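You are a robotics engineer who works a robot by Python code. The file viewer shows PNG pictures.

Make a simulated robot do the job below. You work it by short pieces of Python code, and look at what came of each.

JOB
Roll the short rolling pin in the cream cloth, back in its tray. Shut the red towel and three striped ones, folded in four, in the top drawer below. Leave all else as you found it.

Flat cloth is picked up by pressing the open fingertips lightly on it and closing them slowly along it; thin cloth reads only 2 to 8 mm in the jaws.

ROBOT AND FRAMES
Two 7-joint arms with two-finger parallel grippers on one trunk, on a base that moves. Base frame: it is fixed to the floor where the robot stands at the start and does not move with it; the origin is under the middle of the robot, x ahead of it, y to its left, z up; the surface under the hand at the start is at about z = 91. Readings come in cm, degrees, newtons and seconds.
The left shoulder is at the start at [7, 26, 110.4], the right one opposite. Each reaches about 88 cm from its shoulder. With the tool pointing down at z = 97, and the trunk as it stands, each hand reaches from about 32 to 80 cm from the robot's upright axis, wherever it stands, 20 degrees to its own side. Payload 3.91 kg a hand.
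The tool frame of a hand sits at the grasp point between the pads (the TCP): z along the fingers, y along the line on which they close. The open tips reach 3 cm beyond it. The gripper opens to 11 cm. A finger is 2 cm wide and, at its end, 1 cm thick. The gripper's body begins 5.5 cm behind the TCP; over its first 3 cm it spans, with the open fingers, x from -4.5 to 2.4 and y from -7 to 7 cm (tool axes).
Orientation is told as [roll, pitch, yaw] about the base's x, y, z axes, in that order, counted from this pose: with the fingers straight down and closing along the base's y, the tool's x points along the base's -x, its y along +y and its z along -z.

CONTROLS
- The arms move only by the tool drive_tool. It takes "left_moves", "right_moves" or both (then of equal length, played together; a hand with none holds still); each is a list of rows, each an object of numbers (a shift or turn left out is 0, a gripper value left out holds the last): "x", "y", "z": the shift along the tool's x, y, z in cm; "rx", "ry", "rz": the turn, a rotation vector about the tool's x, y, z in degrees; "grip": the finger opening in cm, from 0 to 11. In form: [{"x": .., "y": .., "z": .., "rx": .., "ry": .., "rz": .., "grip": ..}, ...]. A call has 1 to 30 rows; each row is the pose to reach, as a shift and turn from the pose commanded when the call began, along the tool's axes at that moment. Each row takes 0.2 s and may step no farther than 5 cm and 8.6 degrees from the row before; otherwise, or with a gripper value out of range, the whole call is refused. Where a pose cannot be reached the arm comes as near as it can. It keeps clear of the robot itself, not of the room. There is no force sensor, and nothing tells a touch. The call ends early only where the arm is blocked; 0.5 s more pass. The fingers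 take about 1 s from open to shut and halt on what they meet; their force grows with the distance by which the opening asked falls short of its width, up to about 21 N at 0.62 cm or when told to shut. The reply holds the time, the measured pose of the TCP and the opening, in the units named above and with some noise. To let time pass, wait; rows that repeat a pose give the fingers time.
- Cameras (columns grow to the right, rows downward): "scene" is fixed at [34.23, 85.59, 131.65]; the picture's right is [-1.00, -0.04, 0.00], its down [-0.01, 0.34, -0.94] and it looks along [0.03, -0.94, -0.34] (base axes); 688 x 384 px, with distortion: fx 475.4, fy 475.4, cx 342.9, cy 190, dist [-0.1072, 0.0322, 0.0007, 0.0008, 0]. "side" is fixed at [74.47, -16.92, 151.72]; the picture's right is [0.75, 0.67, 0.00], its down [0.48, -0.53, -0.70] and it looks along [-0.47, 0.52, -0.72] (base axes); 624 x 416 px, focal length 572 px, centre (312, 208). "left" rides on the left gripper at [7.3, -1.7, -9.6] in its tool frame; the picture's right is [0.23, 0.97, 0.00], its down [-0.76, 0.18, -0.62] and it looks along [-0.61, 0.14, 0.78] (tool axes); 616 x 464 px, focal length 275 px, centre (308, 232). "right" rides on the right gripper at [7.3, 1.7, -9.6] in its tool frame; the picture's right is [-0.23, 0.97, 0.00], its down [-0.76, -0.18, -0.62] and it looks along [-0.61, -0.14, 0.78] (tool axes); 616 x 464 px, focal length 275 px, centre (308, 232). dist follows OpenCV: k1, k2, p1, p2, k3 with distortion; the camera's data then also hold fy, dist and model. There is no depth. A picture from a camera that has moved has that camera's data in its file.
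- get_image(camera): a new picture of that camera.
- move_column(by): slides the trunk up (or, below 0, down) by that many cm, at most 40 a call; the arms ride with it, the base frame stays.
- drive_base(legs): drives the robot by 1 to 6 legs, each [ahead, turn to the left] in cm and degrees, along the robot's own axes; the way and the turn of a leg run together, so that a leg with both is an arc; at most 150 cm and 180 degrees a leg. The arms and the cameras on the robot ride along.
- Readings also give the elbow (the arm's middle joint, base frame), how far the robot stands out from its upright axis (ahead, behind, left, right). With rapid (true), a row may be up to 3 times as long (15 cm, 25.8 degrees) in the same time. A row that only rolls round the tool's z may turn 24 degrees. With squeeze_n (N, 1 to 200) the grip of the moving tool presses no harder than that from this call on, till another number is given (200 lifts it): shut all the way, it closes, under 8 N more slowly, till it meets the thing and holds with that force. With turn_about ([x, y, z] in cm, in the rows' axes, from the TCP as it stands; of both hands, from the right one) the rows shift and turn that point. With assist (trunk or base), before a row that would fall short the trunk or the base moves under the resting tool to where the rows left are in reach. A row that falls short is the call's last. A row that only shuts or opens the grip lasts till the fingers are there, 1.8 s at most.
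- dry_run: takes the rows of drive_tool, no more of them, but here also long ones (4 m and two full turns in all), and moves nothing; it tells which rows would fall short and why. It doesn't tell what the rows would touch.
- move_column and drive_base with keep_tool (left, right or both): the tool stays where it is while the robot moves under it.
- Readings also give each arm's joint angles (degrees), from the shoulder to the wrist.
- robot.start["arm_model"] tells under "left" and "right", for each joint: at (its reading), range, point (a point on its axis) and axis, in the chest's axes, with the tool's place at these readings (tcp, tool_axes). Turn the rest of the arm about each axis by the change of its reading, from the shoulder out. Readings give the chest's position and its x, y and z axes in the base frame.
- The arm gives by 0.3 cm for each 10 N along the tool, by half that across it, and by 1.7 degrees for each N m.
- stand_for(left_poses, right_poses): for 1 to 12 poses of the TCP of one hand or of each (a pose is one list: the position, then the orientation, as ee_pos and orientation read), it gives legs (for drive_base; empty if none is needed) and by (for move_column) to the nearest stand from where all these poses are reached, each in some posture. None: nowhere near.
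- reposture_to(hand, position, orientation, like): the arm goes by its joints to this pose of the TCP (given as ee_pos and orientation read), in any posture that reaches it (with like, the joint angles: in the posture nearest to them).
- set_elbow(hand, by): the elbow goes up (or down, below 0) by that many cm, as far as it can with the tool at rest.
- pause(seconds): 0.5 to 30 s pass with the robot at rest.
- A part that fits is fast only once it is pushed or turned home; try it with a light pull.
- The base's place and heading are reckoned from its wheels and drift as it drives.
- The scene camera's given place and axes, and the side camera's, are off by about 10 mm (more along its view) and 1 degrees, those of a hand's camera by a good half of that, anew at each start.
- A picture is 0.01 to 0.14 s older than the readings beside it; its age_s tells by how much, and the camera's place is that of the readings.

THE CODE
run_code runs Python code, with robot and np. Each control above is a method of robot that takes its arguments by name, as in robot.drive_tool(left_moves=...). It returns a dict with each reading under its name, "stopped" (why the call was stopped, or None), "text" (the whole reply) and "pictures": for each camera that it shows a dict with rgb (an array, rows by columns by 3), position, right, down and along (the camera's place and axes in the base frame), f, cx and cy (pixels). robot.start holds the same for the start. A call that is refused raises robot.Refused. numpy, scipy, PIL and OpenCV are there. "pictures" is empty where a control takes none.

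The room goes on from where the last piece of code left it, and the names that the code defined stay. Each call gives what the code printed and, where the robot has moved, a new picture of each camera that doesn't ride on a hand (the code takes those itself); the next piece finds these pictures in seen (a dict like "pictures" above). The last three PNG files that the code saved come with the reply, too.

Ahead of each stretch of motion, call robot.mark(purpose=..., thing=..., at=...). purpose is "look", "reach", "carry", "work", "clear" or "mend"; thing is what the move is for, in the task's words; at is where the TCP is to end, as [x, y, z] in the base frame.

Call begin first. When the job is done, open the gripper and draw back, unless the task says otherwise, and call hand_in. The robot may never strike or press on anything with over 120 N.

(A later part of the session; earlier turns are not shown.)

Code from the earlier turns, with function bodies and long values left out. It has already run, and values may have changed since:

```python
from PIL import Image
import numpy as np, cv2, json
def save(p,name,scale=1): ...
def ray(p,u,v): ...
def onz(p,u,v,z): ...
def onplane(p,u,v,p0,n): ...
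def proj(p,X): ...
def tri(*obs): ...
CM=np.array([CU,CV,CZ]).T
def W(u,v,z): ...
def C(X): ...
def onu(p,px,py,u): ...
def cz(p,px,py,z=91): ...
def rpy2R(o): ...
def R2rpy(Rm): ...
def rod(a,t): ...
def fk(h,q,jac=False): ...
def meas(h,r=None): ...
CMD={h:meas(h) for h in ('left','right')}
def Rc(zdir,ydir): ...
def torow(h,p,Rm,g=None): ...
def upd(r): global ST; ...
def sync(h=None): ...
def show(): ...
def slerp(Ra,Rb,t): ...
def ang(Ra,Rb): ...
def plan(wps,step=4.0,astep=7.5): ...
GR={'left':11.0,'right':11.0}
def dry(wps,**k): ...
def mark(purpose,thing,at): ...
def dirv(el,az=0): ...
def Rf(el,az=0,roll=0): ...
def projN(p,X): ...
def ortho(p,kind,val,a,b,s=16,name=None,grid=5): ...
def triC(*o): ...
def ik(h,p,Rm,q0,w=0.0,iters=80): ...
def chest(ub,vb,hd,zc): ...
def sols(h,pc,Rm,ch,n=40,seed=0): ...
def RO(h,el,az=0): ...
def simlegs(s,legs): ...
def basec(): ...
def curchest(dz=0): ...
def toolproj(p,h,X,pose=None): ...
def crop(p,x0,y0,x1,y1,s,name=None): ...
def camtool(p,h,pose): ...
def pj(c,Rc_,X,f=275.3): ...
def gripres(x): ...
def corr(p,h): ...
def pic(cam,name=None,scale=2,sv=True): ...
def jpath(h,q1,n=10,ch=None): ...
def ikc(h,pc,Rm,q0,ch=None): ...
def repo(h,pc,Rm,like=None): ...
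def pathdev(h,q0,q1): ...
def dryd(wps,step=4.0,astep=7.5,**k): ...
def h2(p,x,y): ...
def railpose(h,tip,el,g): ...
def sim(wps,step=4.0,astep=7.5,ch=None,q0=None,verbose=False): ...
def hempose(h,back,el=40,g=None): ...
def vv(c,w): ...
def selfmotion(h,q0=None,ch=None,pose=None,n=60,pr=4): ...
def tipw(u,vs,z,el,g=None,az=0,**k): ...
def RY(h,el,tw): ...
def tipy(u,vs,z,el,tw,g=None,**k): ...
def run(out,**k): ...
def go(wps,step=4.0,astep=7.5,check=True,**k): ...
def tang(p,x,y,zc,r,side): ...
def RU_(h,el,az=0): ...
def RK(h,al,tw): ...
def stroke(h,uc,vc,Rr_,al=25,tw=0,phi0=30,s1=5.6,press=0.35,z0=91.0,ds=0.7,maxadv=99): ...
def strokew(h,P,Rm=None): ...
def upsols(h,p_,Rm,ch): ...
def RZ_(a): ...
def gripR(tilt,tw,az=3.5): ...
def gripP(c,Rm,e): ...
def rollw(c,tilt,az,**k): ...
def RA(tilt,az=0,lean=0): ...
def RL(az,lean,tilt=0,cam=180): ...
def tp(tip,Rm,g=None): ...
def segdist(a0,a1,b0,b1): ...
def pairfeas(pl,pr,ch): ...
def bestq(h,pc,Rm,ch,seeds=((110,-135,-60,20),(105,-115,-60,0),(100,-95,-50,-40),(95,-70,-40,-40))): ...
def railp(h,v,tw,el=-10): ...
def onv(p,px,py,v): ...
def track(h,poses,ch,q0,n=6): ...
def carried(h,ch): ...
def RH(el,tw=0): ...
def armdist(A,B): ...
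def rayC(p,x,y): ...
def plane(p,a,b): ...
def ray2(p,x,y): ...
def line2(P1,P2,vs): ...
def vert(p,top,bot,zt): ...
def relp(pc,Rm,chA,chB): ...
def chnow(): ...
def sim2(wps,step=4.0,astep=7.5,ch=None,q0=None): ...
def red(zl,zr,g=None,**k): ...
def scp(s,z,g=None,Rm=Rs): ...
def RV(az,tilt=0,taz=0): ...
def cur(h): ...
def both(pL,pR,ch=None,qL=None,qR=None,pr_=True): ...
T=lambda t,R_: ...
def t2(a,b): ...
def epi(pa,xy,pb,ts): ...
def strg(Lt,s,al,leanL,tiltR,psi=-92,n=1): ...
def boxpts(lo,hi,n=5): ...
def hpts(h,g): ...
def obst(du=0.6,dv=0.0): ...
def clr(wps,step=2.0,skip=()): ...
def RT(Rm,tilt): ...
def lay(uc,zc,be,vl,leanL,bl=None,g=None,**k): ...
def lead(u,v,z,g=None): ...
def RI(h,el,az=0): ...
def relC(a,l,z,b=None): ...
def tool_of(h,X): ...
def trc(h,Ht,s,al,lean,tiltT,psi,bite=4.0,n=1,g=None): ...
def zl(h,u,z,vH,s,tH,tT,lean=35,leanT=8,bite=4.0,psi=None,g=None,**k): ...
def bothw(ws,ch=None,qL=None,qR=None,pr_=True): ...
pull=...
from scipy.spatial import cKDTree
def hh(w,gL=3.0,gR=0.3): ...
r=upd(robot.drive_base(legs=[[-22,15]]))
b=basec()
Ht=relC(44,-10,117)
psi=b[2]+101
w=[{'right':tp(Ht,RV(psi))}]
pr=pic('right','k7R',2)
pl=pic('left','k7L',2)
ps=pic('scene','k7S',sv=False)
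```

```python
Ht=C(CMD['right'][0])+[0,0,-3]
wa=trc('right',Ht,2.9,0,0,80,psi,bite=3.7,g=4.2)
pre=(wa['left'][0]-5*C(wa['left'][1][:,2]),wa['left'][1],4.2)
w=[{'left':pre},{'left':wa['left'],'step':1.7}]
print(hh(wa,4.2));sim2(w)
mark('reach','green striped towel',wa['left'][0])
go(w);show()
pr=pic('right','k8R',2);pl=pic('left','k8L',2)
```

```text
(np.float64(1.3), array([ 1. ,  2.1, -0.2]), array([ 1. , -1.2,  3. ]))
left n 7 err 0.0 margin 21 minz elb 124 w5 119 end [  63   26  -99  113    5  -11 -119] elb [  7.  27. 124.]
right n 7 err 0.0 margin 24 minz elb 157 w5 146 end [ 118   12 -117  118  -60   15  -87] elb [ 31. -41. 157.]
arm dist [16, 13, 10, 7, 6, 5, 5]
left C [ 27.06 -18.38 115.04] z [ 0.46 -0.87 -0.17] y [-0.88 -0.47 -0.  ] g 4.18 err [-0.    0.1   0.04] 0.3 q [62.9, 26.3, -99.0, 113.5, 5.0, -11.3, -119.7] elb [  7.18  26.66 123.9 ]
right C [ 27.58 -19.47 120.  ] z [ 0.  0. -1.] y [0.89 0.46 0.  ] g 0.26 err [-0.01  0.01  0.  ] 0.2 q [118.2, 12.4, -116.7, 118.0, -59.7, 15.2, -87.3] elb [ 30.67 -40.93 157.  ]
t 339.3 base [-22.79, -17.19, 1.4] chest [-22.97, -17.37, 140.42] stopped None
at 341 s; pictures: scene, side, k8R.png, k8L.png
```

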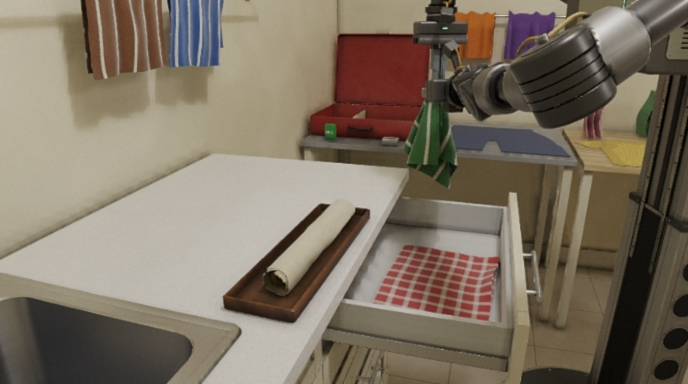

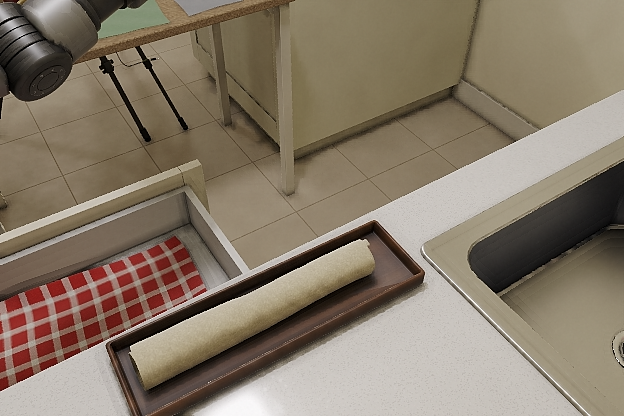

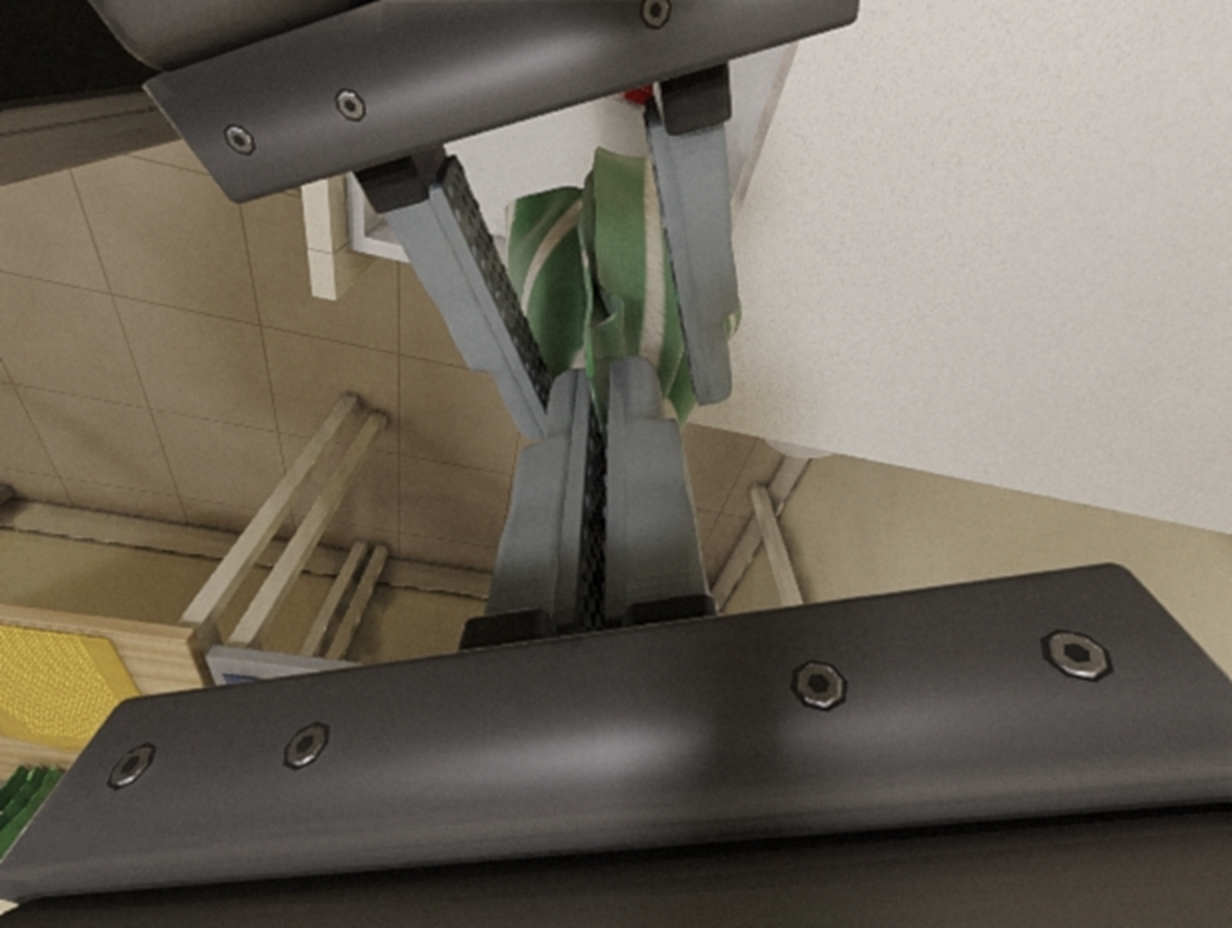

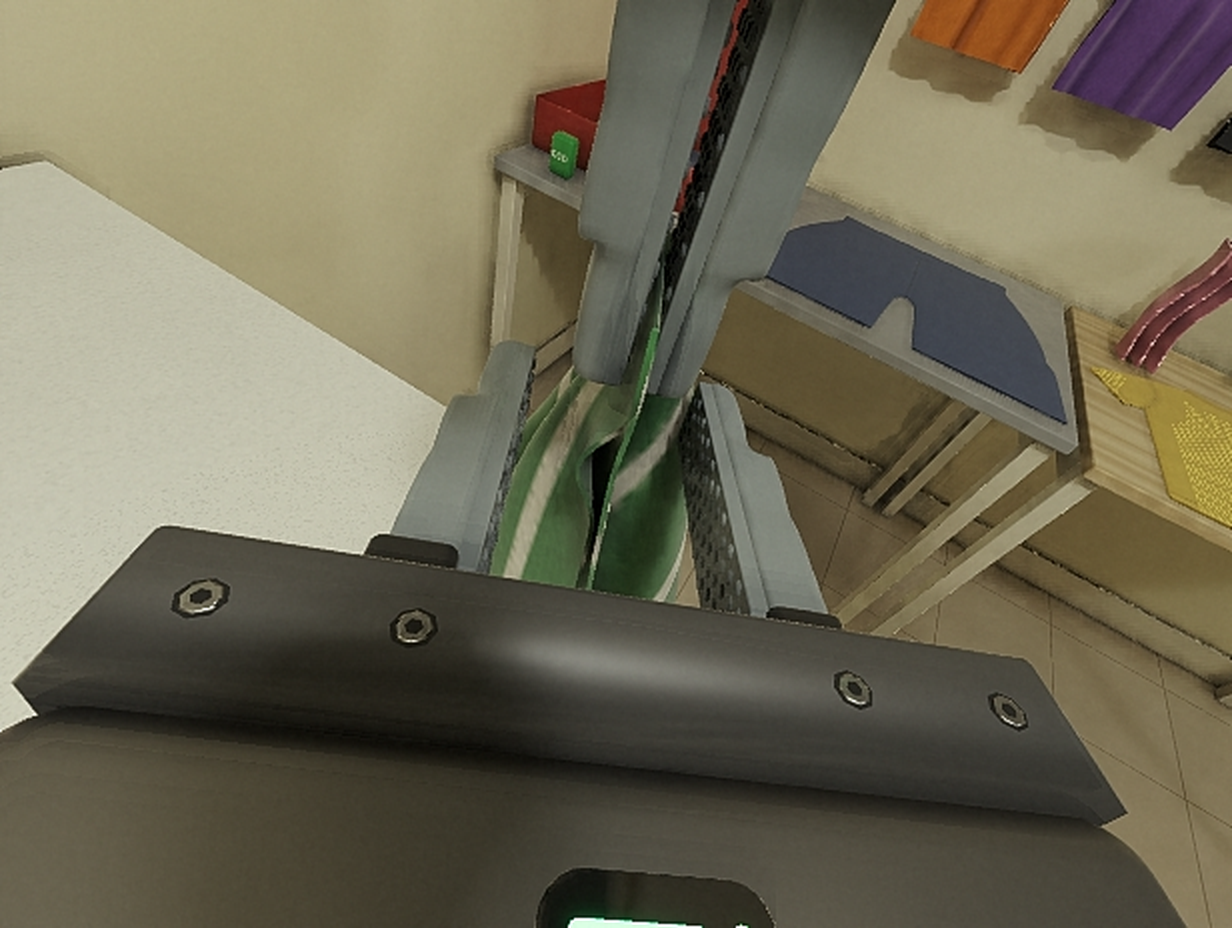

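```python
mark('work','green striped towel',cur('left')[0])
go([{'left':(None,None,1.0),'n':4}],check=False)
r=upd(robot.drive_tool(left_moves=[{'grip':0}],squeeze_n=1.5));GR['left']=0
show()
pr=pic('right','k9R',sv=False);pl=pic('left','k9L',sv=False)
crop(pr,220,50,400,250,5,'k9a');crop(pl,230,120,400,310,5,'k9b')
```

```text
left C [ 27.05 -18.4  115.05] z [ 0.46 -0.87 -0.17] y [-0.88 -0.47 -0.  ] g 0.3 err [-0.02  0.08  0.05] 0.2 q [62.9, 26.3, -99.0, 113.5, 4.9, -11.4, -119.6] elb [  7.18  26.66 123.9 ]
right C [ 27.56 -19.48 119.99] z [ 0.  0. -1.] y [0.89 0.46 0.  ] g 0.26 err [-0.03  0.   -0.01] 0.2 q [118.2, 12.4, -116.7, 118.0, -59.7, 15.3, -87.3] elb [ 30.67 -40.93 157.  ]
t 344.1 base [-22.79, -17.19, 1.4] chest [-22.97, -17.38, 140.42] stopped None
at 346 s; pictures: scene, side, k9a.png, k9b.png
```

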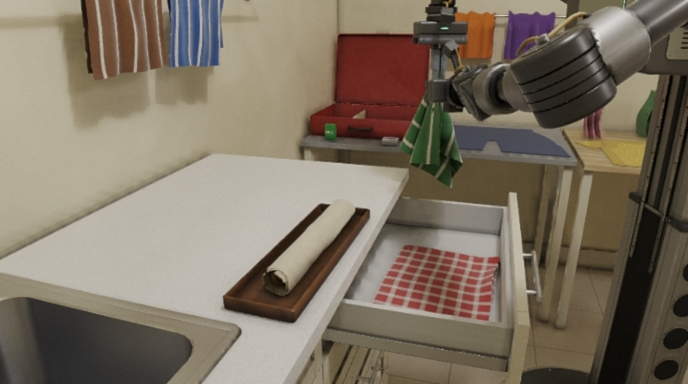

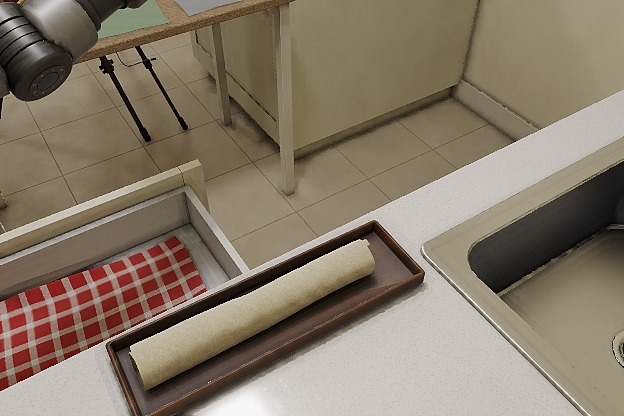

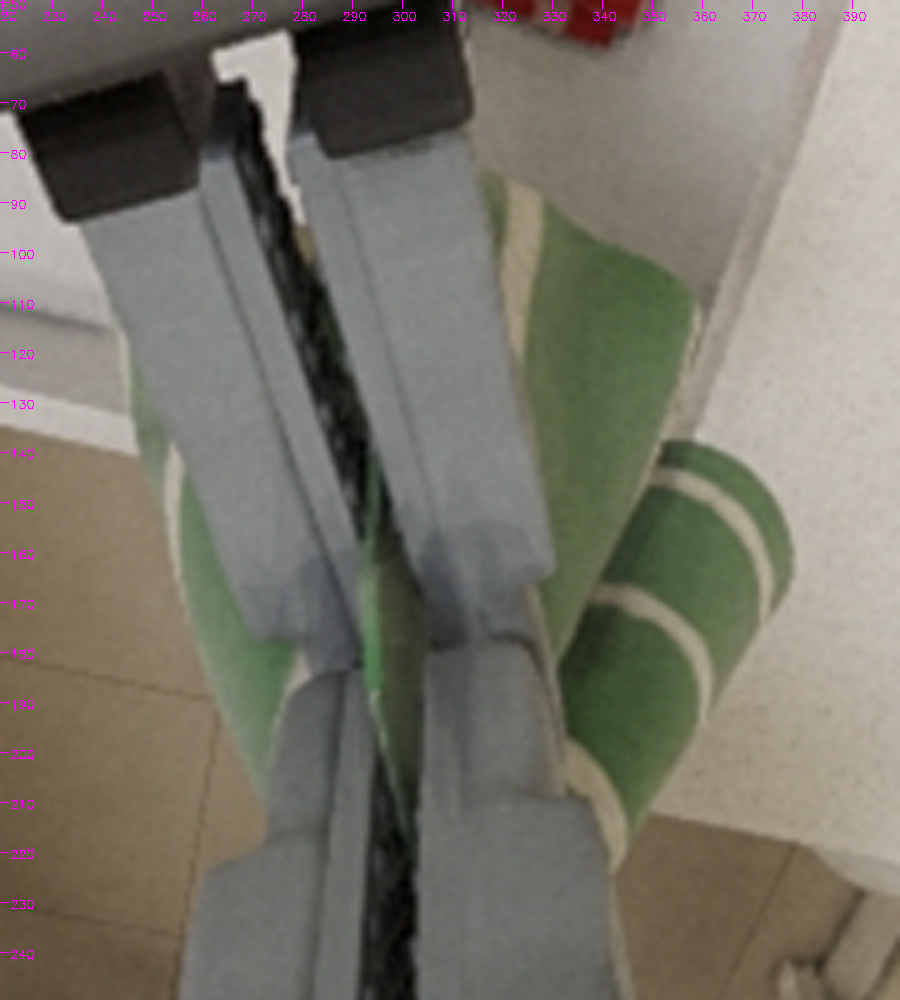

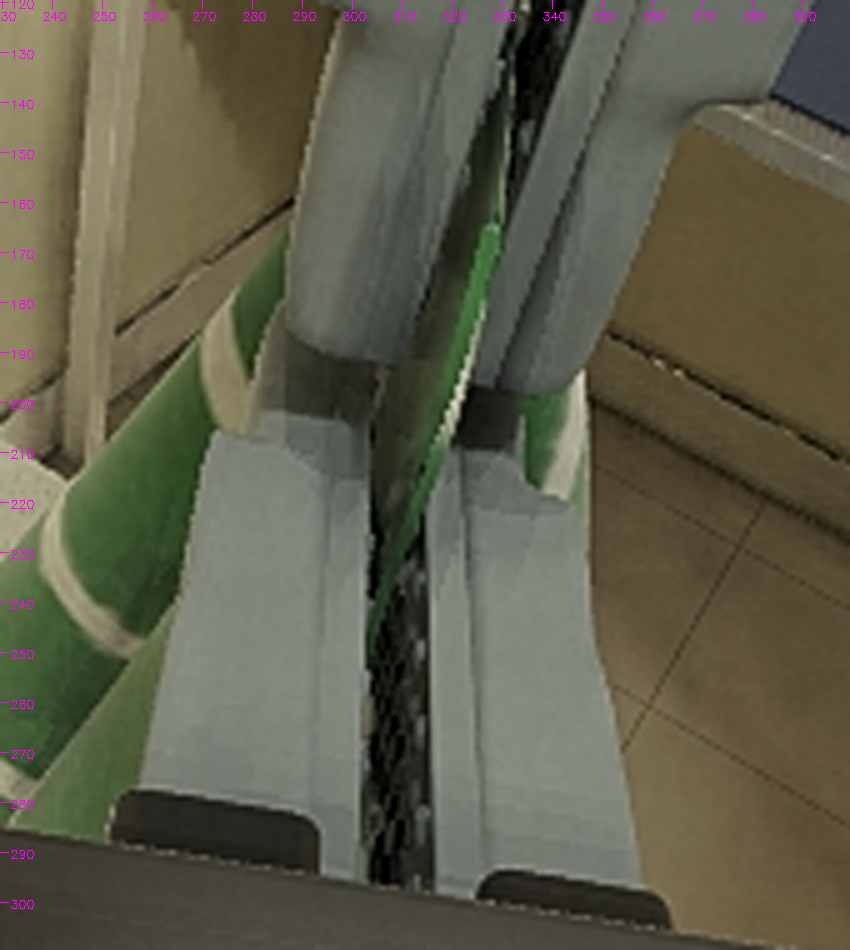

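```python
H0=Ht.copy();H1=np.array([24,-8,113.]);
def stg(t,s,al,le,ti,ps_,n,bite=3.7): return trc('right',H0+(H1-H0)*t,s,al,le,ti,ps_,bite=bite,n=n)
w=[stg(.08,4.5,14,3,70,psi-1,3),stg(.25,6.8,34,12,53,psi-5,4),stg(.5,9.5,54,22,37,psi-11,4)]
for x in w: print(hh(x,0.3))
sim2(w);clr(w)
mark('work','green striped towel',w[-1]['left'][0])
go(w);show()
pr=pic('right','m1R',2);pl=pic('left','m1L',2)
```

```text
(np.float64(1.7), array([ 10. ,  -0.6, -11.5]), array([10. ,  0.6, -8.2]))
(np.float64(2.1), array([ 10. ,  -3.9, -12.6]), array([10. ,  3.9, -8.2]))
(np.float64(3.3), array([ 10. ,   0.5, -12.6]), array([10. , -0.5, -8.2]))
left n 11 err 0.0 margin 26 minz elb 125 w5 120 end [  90   30 -110  117  -35   -4  -98] elb [ 10.  30. 140.]
right n 11 err 0.0 margin 24 minz elb 151 w5 143 end [ 108   21 -112  120  -47    4  -81] elb [ 33. -46. 151.]
arm dist [6, 6, 7, 7, 8, 8, 9, 9, 10, 11, 11]
left clear {} of 11
right clear {} of 11
left C [ 23.42  -5.87 110.98] z [ 0.18 -0.58 -0.8 ] y [-0.96 -0.29 -0.  ] g 0.33 err [-0.03  0.1  -0.  ] 0.3 q [90.2, 30.1, -109.1, 117.6, -35.7, -4.5, -98.3] elb [  9.41  29.87 139.4 ]
right C [ 26.08 -14.78 117.81] z [-0.11  0.36 -0.93] y [0.96 0.29 0.  ] g 0.26 err [-0.04  0.03  0.03] 0.2 q [107.8, 21.6, -111.5, 120.0, -47.0, 3.9, -80.9] elb [ 33.37 -46.2  150.4 ]
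t 349.3 base [-22.79, -17.19, 1.4] chest [-22.94, -17.4, 140.36] stopped None
at 351 s; pictures: scene, side, m1R.png, m1L.png
```

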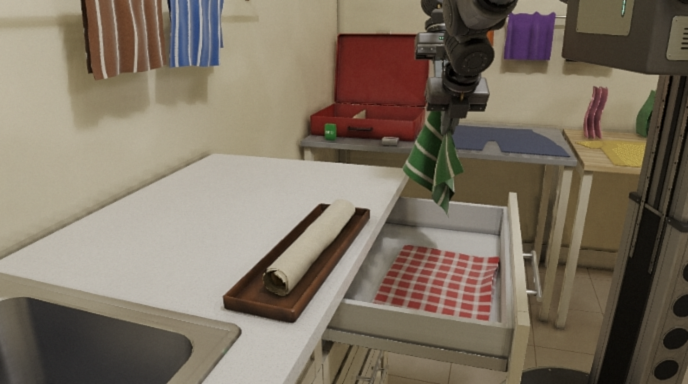

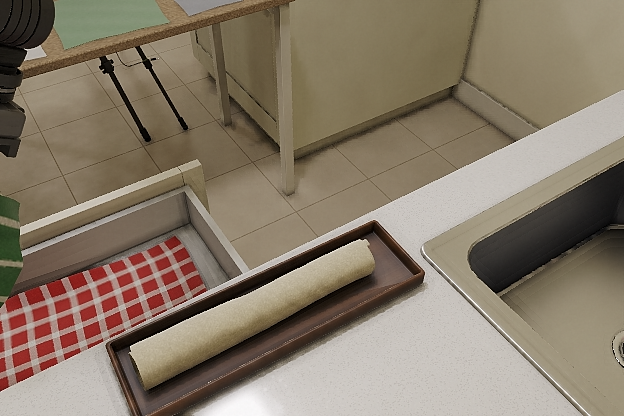

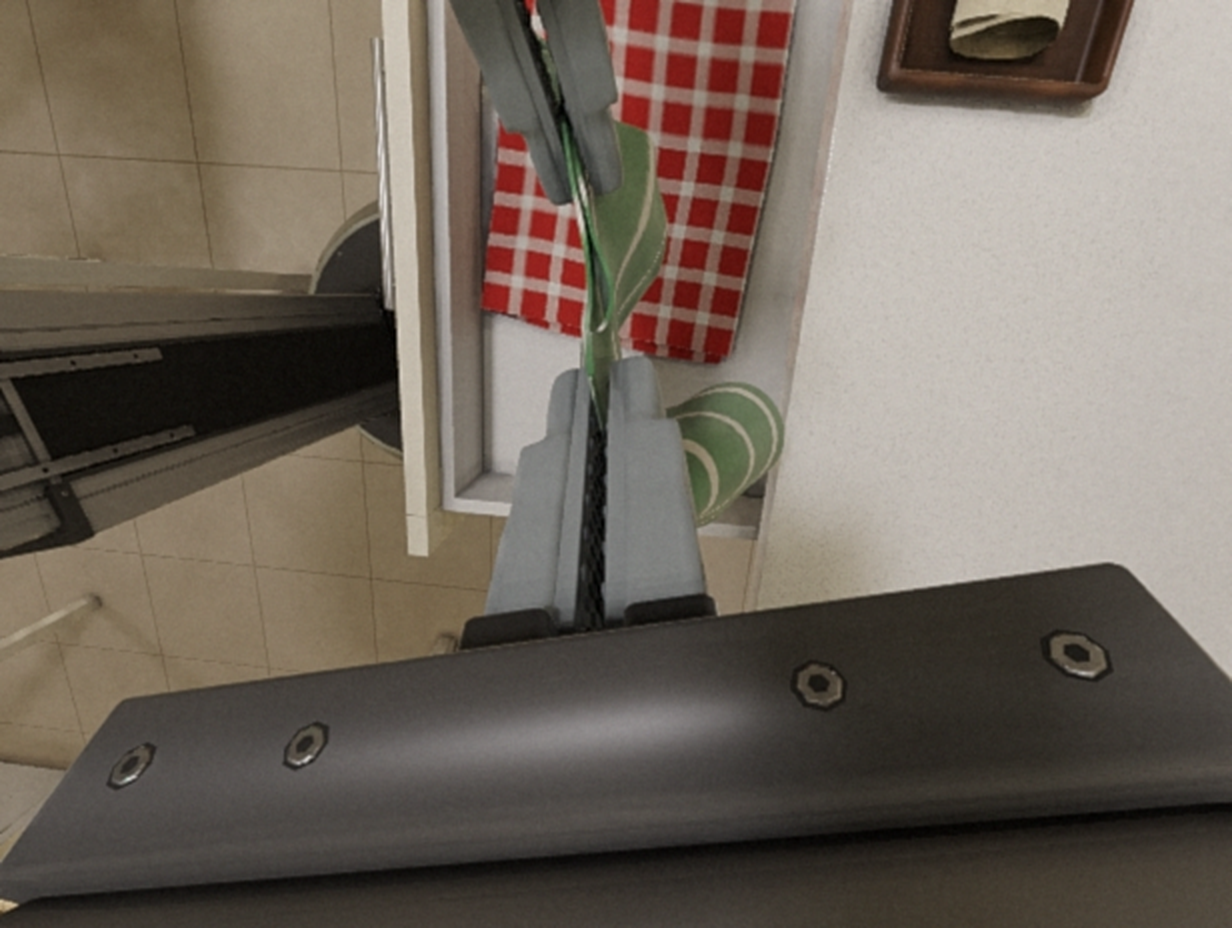

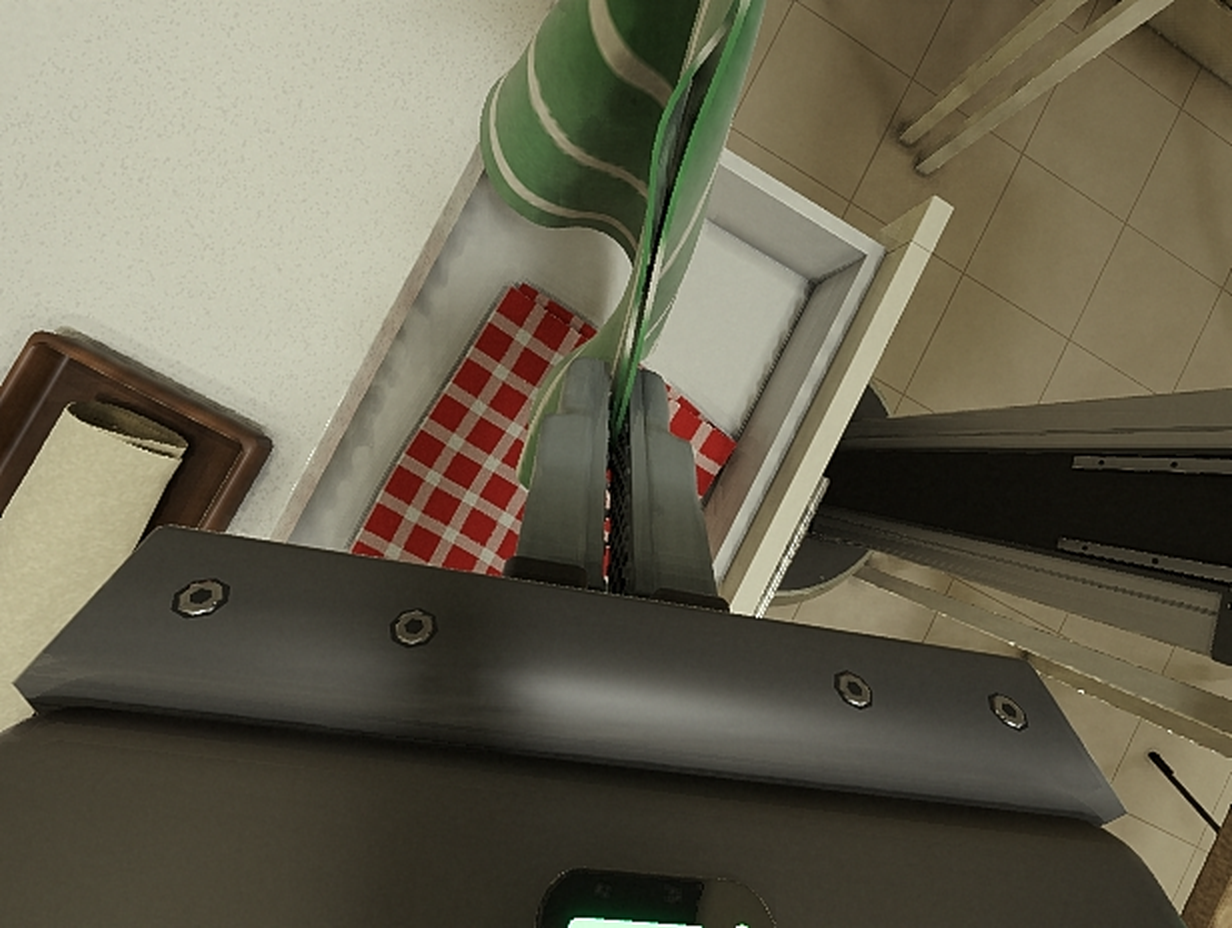

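```python
crop(pr,220,0,350,210,5,'m1a');crop(pl,250,80,380,260,5,'m1b')
def intool(p,h,px,py,axis,val):
    o,dd=ray2(p,2*px+.5,2*py+.5);P,Rm=cur(h);o=Rm.T@(W(*o)-W(*P));dd=Rm.T@W(*dd);t=(val-o[axis])/dd[axis];return (o+t*dd).round(2)
print(intool(pl,'left',309,215,0,1.0),intool(pr,'left',281,55,0,1.0),intool(pr,'left',272,22,0,1.0))
```

```text
[ 1.   -0.2  -0.31] [1.   0.15 0.09] [ 1.    0.09 -1.64]
at 351 s; pictures: m1a.png, m1b.png
```

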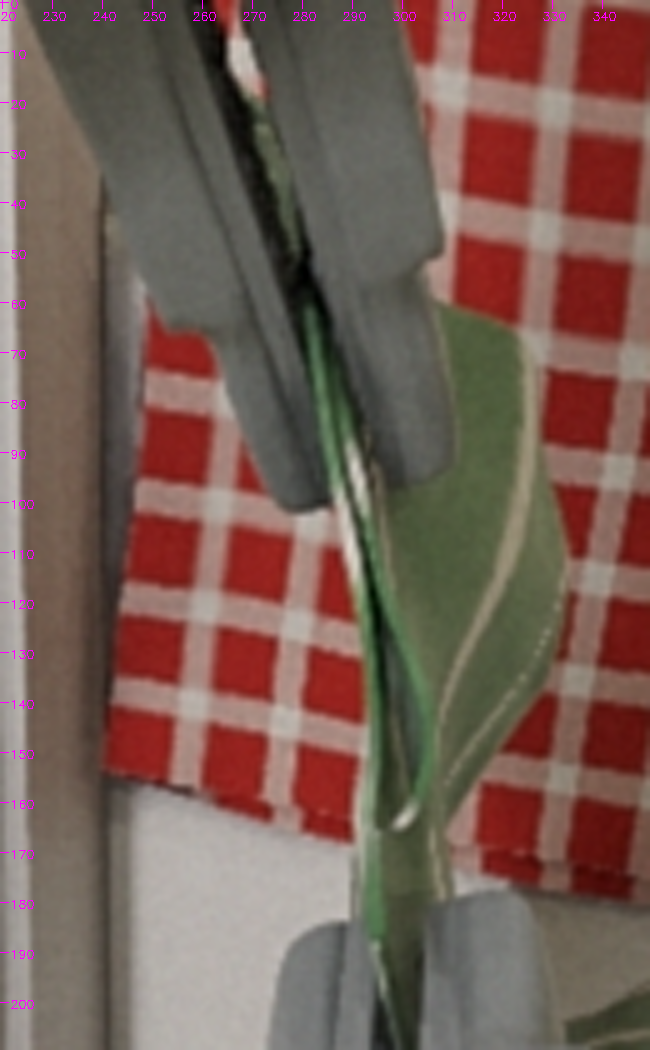

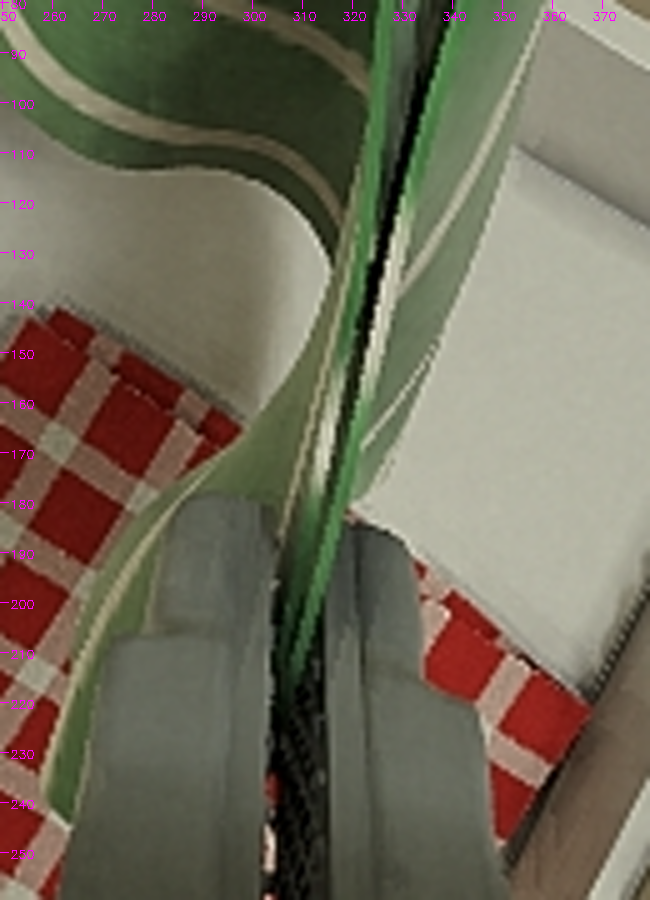

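```python
w=[stg(.75,11.8,62,27,29,psi-16,3),stg(1.0,14.0,70,32,22,psi-21,3)]
for x in w: print(hh(x,0.3))
sim2(w);clr(w)
mark('work','green striped towel',w[-1]['left'][0])
go(w);show()
pr=pic('right','m2R',2);pl=pic('left','m2L',2);pd_=pic('side','m2D',2);ps=pic('scene','m2S',sv=False)
```

```text
(np.float64(4.9), array([ 10. ,  -0.6, -12.6]), array([10. ,  0.6, -8.2]))
(np.float64(6.6), array([ 10. ,   0.5, -12.6]), array([10. , -0.5, -8.2]))
left n 6 err 0.0 margin 27 minz elb 140 w5 133 end [  98   34 -116  113  -47    7 -113] elb [  7.  32. 144.]
right n 6 err 0.0 margin 24 minz elb 146 w5 138 end [ 100   19 -110  120  -41  -10  -72] elb [ 34. -44. 146.]
arm dist [12, 13, 14, 14, 15, 16]
left clear {} of 6
right clear {} of 6
left C [ 22.33   5.23 109.86] z [ 0.04 -0.38 -0.93] y [-0.99 -0.12  0.  ] g 0.33 err [-0.1   0.11 -0.01] 0.3 q [98.4, 34.3, -116.6, 113.1, -46.8, 7.0, -112.5] elb [  7.1   31.83 143.8 ]
right C [ 24.13  -9.43 115.57] z [-0.07  0.53 -0.85] y [ 0.99  0.12 -0.  ] g 0.26 err [-0.06  0.15  0.03] 0.4 q [100.6, 18.7, -110.4, 120.4, -39.7, -10.2, -72.4] elb [ 34.31 -43.97 146.1 ]
t 354.2 base [-22.79, -17.19, 1.4] chest [-22.96, -17.36, 140.4] stopped None
at 355 s; pictures: scene, side, m2R.png, m2L.png, m2D.png
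```

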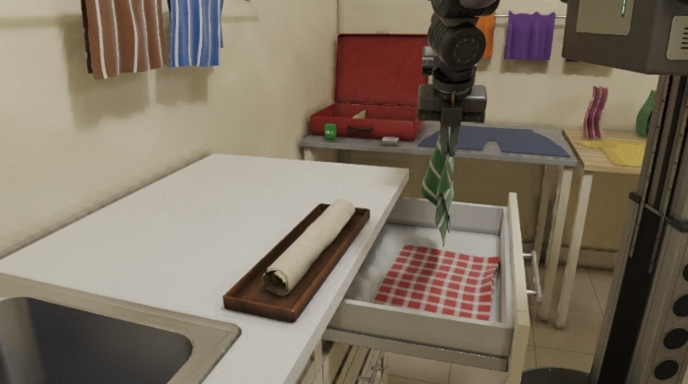

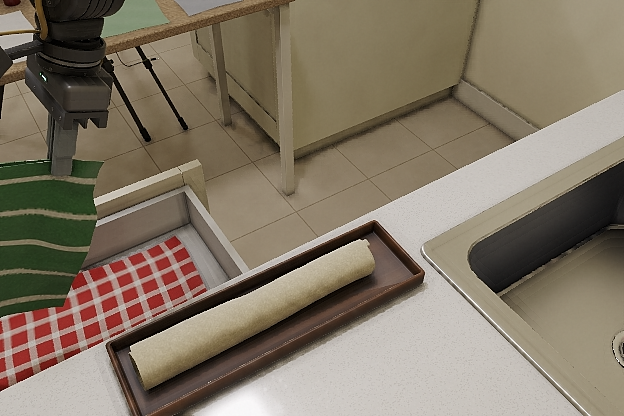

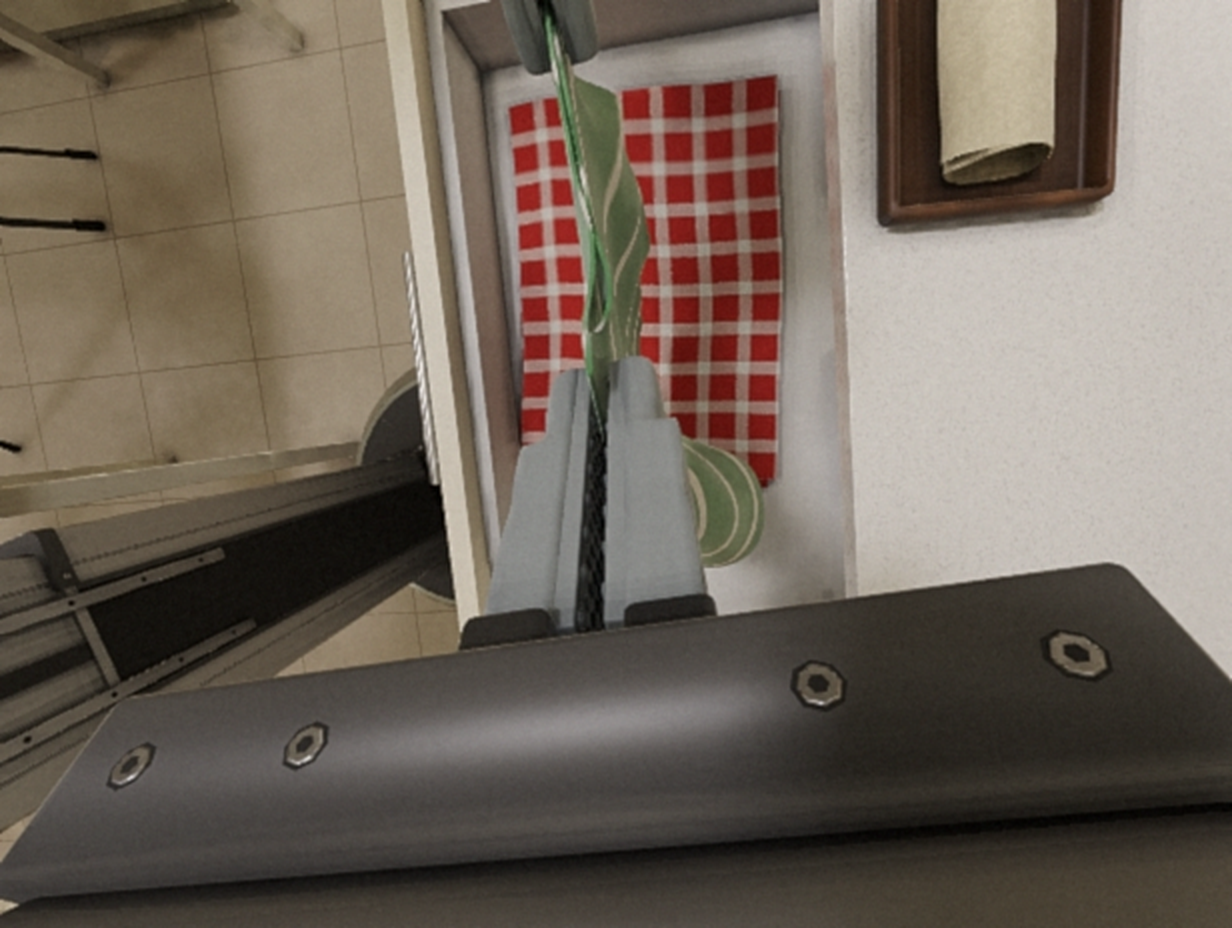

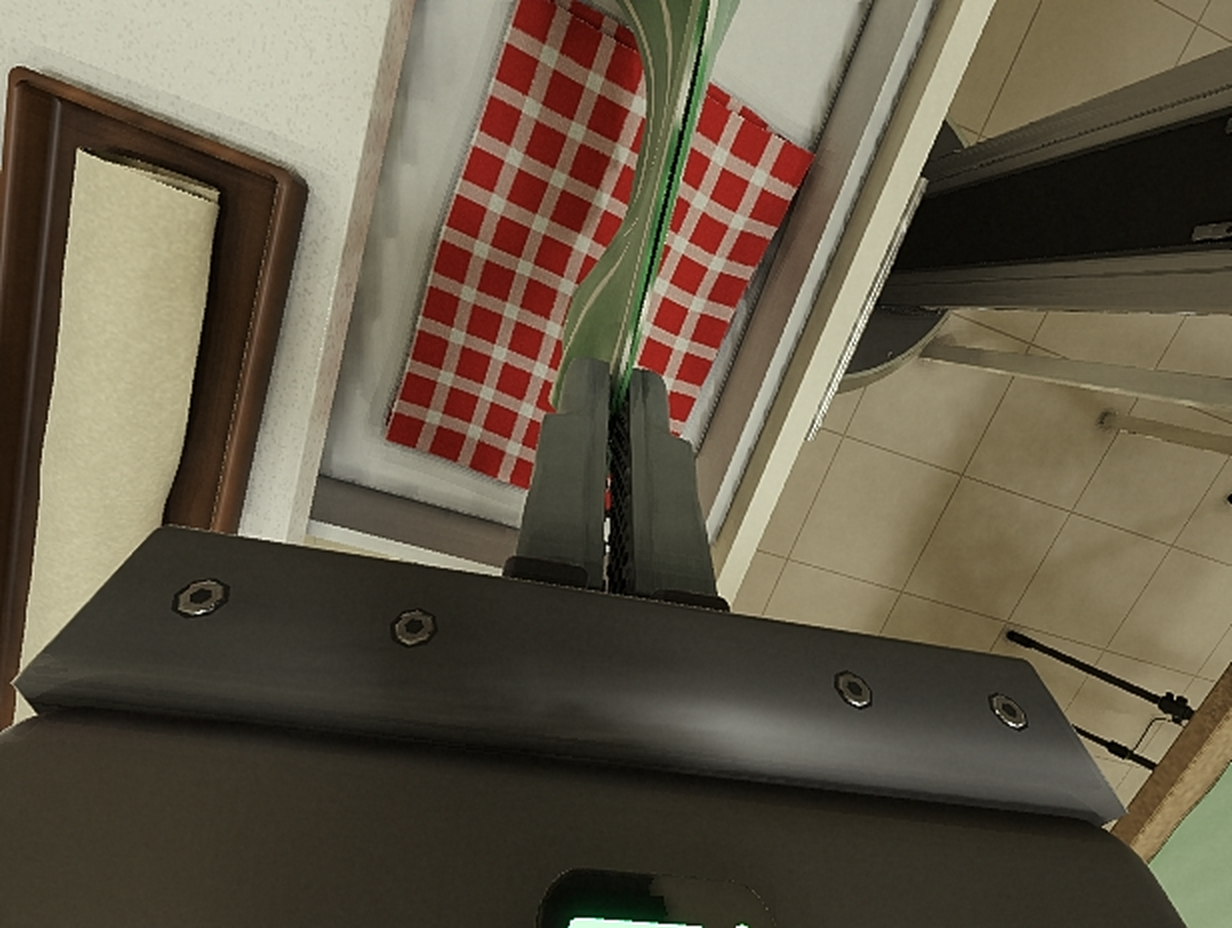

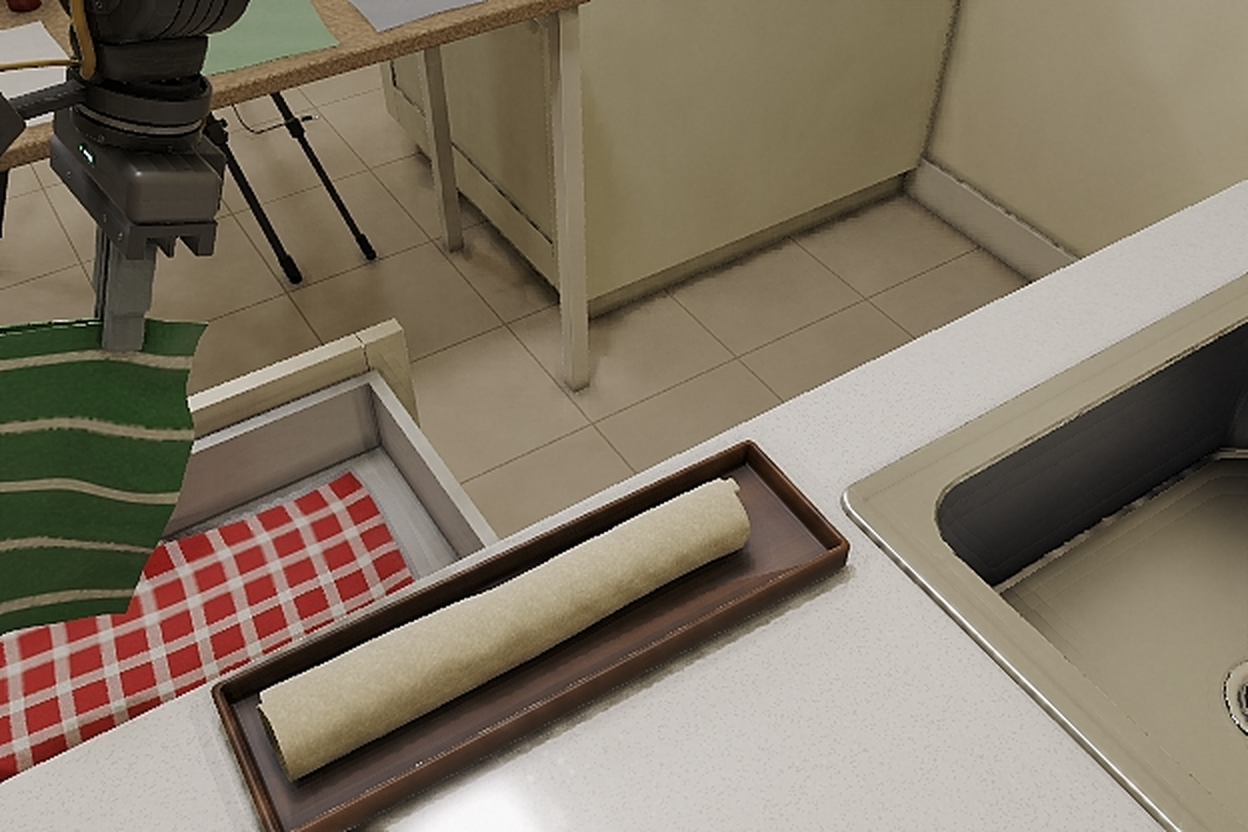

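```python
a=ortho(pr,'top',77.9,(-32,26),(5,45),14);b_=ortho(pl,'top',77.9,(-32,26),(5,45),14)
Image.fromarray(np.hstack([a,b_])).save('m2o.png')
print('counter edge',[cz(pr,x/2,y/2,91).round(1) for x,y in [(832,20),(845,250),(857,560)]],[cz(pl,x/2,y/2,91).round(1) for x,y in [(384,20),(340,270),(294,520)]])
print('panel top',[cz(pr,x/2,y/2,87.7).round(1) for x,y in [(386,20),(416,20),(450,560),(478,560)]])
print('tray corner',cz(pr,880/2,222/2,93).round(1),cz(pl,305/2,175/2,93).round(1))
print('left wall top',cz(pr,443/2,12/2,85).round(1),cz(pl,316/2,520/2,85).round(1))
crop(pd_,0,130,130,330,5,'m2c');crop(ps,405,100,490,260,6,'m2d')
```

```text
counter edge [array([35.2, 12.5, 91. ]), array([35.6, -0.2, 91. ]), array([ 35.8, -19.3,  91. ])] [array([36. , -6.5, 91. ]), array([35.7,  4.8, 91. ]), array([35.4, 19.1, 91. ])]
panel top [array([ 6.8, 19. , 87.7]), array([ 8.9, 18.7, 87.7]), array([  7. , -19.3,  87.7]), array([  9.3, -19.4,  87.7])]
tray corner [36.9  0.6 93. ] [37.2  1.2 93. ]
left wall top [ 9.9 20.7 85. ] [36.1 21.9 85. ]
at 355 s; pictures: m2o.png, m2c.png, m2d.png
```

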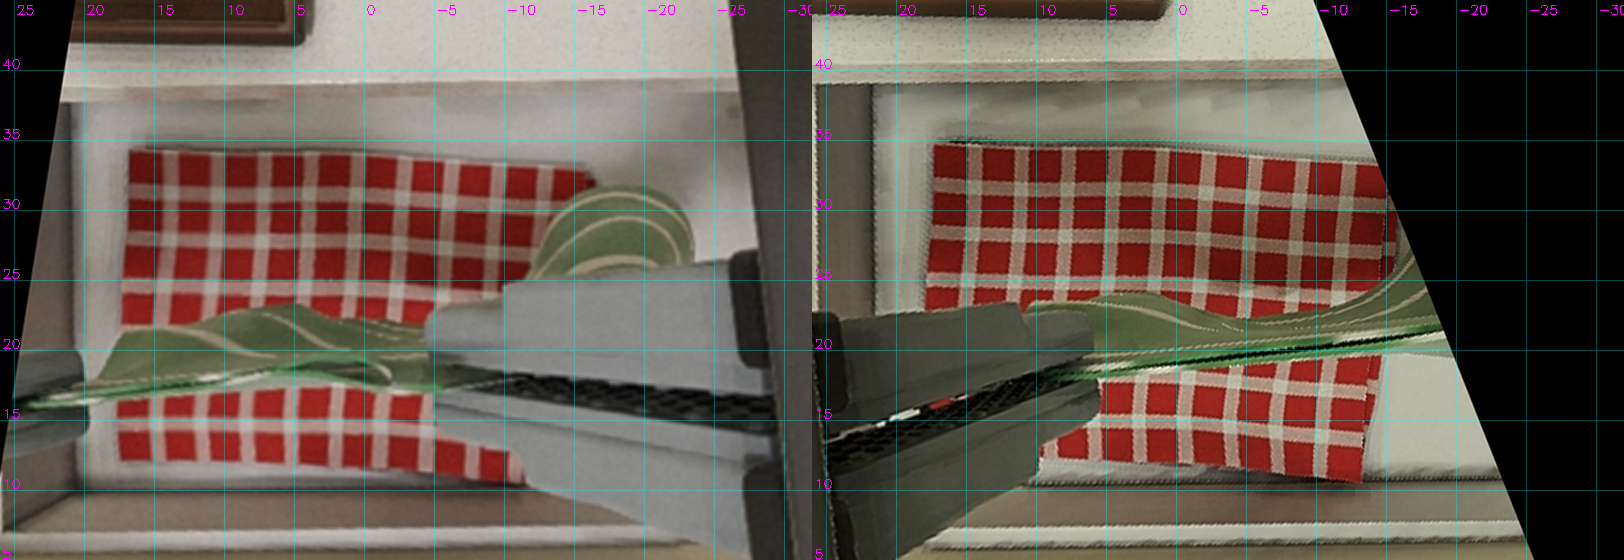

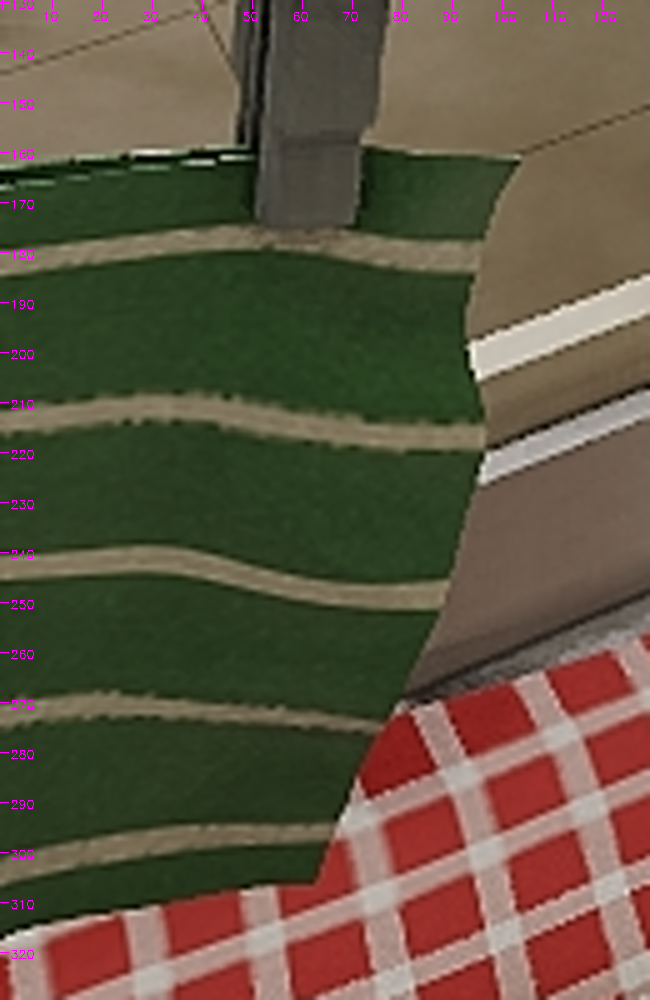

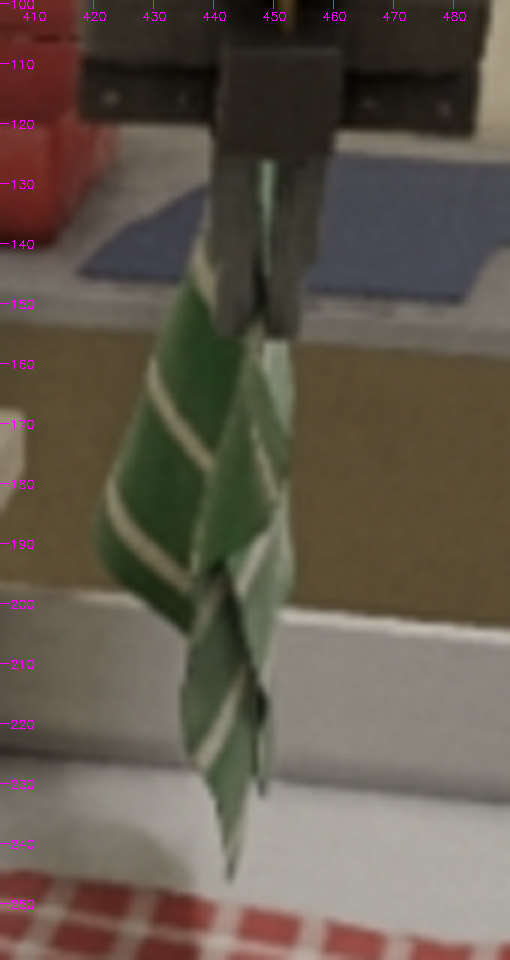

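```python
OB=obst(0.2,-1.2)
def zg(u,z,tH,tT,lean=45,vH=0.,**k): return zl('right',u,z,vH,14.05,tH,tT,lean=lean,leanT=0,bite=0,**k)
w1=[zg(19.5,101,0,0,step=2.5,astep=5)]
w2=[zg(21,98.8,0,0,step=1.2),zg(25.5,96,5,5,step=1.2),zg(30,92,12,18,step=1.2),zg(31.5,88.5,15,25,step=1.2)]
w3=[zg(30.5,84.5,18,32),zg(28,81.5,20,38),zg(25.5,80.2,22,40)]
print(hh(w1[0],.3))
sim2(w1+w2+w3);clr(w1+w2);clr(w1+w2+w3);print(dryd(w1+[dict(x,step=5) for x in w2+w3]))
bothw([{'left':cur('left'),'right':cur('right')}]+w1+w2+w3);
```

```text
(np.float64(4.4), array([ 10. ,  -1.7, -11.5]), array([10. ,  1.7, -8.2]))
left n 29 err 0.0 margin 7 minz elb 123 w5 102 end [  63   30 -140   89   16  -41 -164] elb [  4.  29. 123.]
right n 29 err 0.0 margin 18 minz elb 116 w5 98 end [  53    3 -129   69   14  -27 -127] elb [ 24. -37. 116.]
arm dist [16, 15, 15, 15, 15, 16, 16, 16, 16, 16, 16, 16, 16, 16, 16, 16, 16, 16, 16, 16, 16, 16, 16, 16, 16, 16, 16, 16, 16]
left clear {'counter': (np.float64(2.9), 23)} of 24
right clear {'counter': (np.float64(1.0), 23), 'tray': (np.float64(3.2), 23)} of 24
left clear {'panel': (np.float64(2.2), 31), 'front': (np.float64(2.2), 31), 'lwall': (np.float64(3.0), 31), 'counter': (np.float64(2.9), 23)} of 32
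right clear {'counter': (np.float64(0.0), 25), 'tray': (np.float64(3.2), 23)} of 32
(16, 'every row is in reach')
  L 20  0.0 [  99   31 -127  113  -57   -5 -119] R 26  0.0 [  75   11 -114  109  -19  -32  -90] elbz 144 130 d 16
  L 20  0.0 [  96   29 -127  107  -55   -5 -122] R 32  0.0 [  73   12 -115  105  -16  -29  -94] elbz 142 128 d 16
  L 20  0.0 [  92   27 -127   99  -51   -8 -126] R 30  0.0 [  72   12 -117   97  -12  -26 -102] elbz 140 127 d 16
  L 19  0.0 [  85   27 -128   95  -38  -21 -134] R 27  0.0 [  68   11 -120   87   -5  -23 -112] elbz 135 125 d 16
  L 18  0.0 [  79   28 -129   91  -27  -27 -140] R 25  0.0 [  65    9 -122   79   -1  -21 -116] elbz 132 123 d 16
  L 15  0.0 [  72   29 -132   89  -11  -35 -149] R 22  0.0 [  60    6 -125   73    5  -21 -121] elbz 128 120 d 16
  L 10  0.0 [  66   30 -137   89    7  -40 -159] R 20  0.0 [  55    4 -127   70   10  -24 -124] elbz 124 117 d 16
  L  7  0.0 [  63   30 -140   89   17  -42 -164] R 18  0.0 [  53    3 -129   70   14  -27 -127] elbz 123 116 d 16
at 355 s; pictures: scene, side
```

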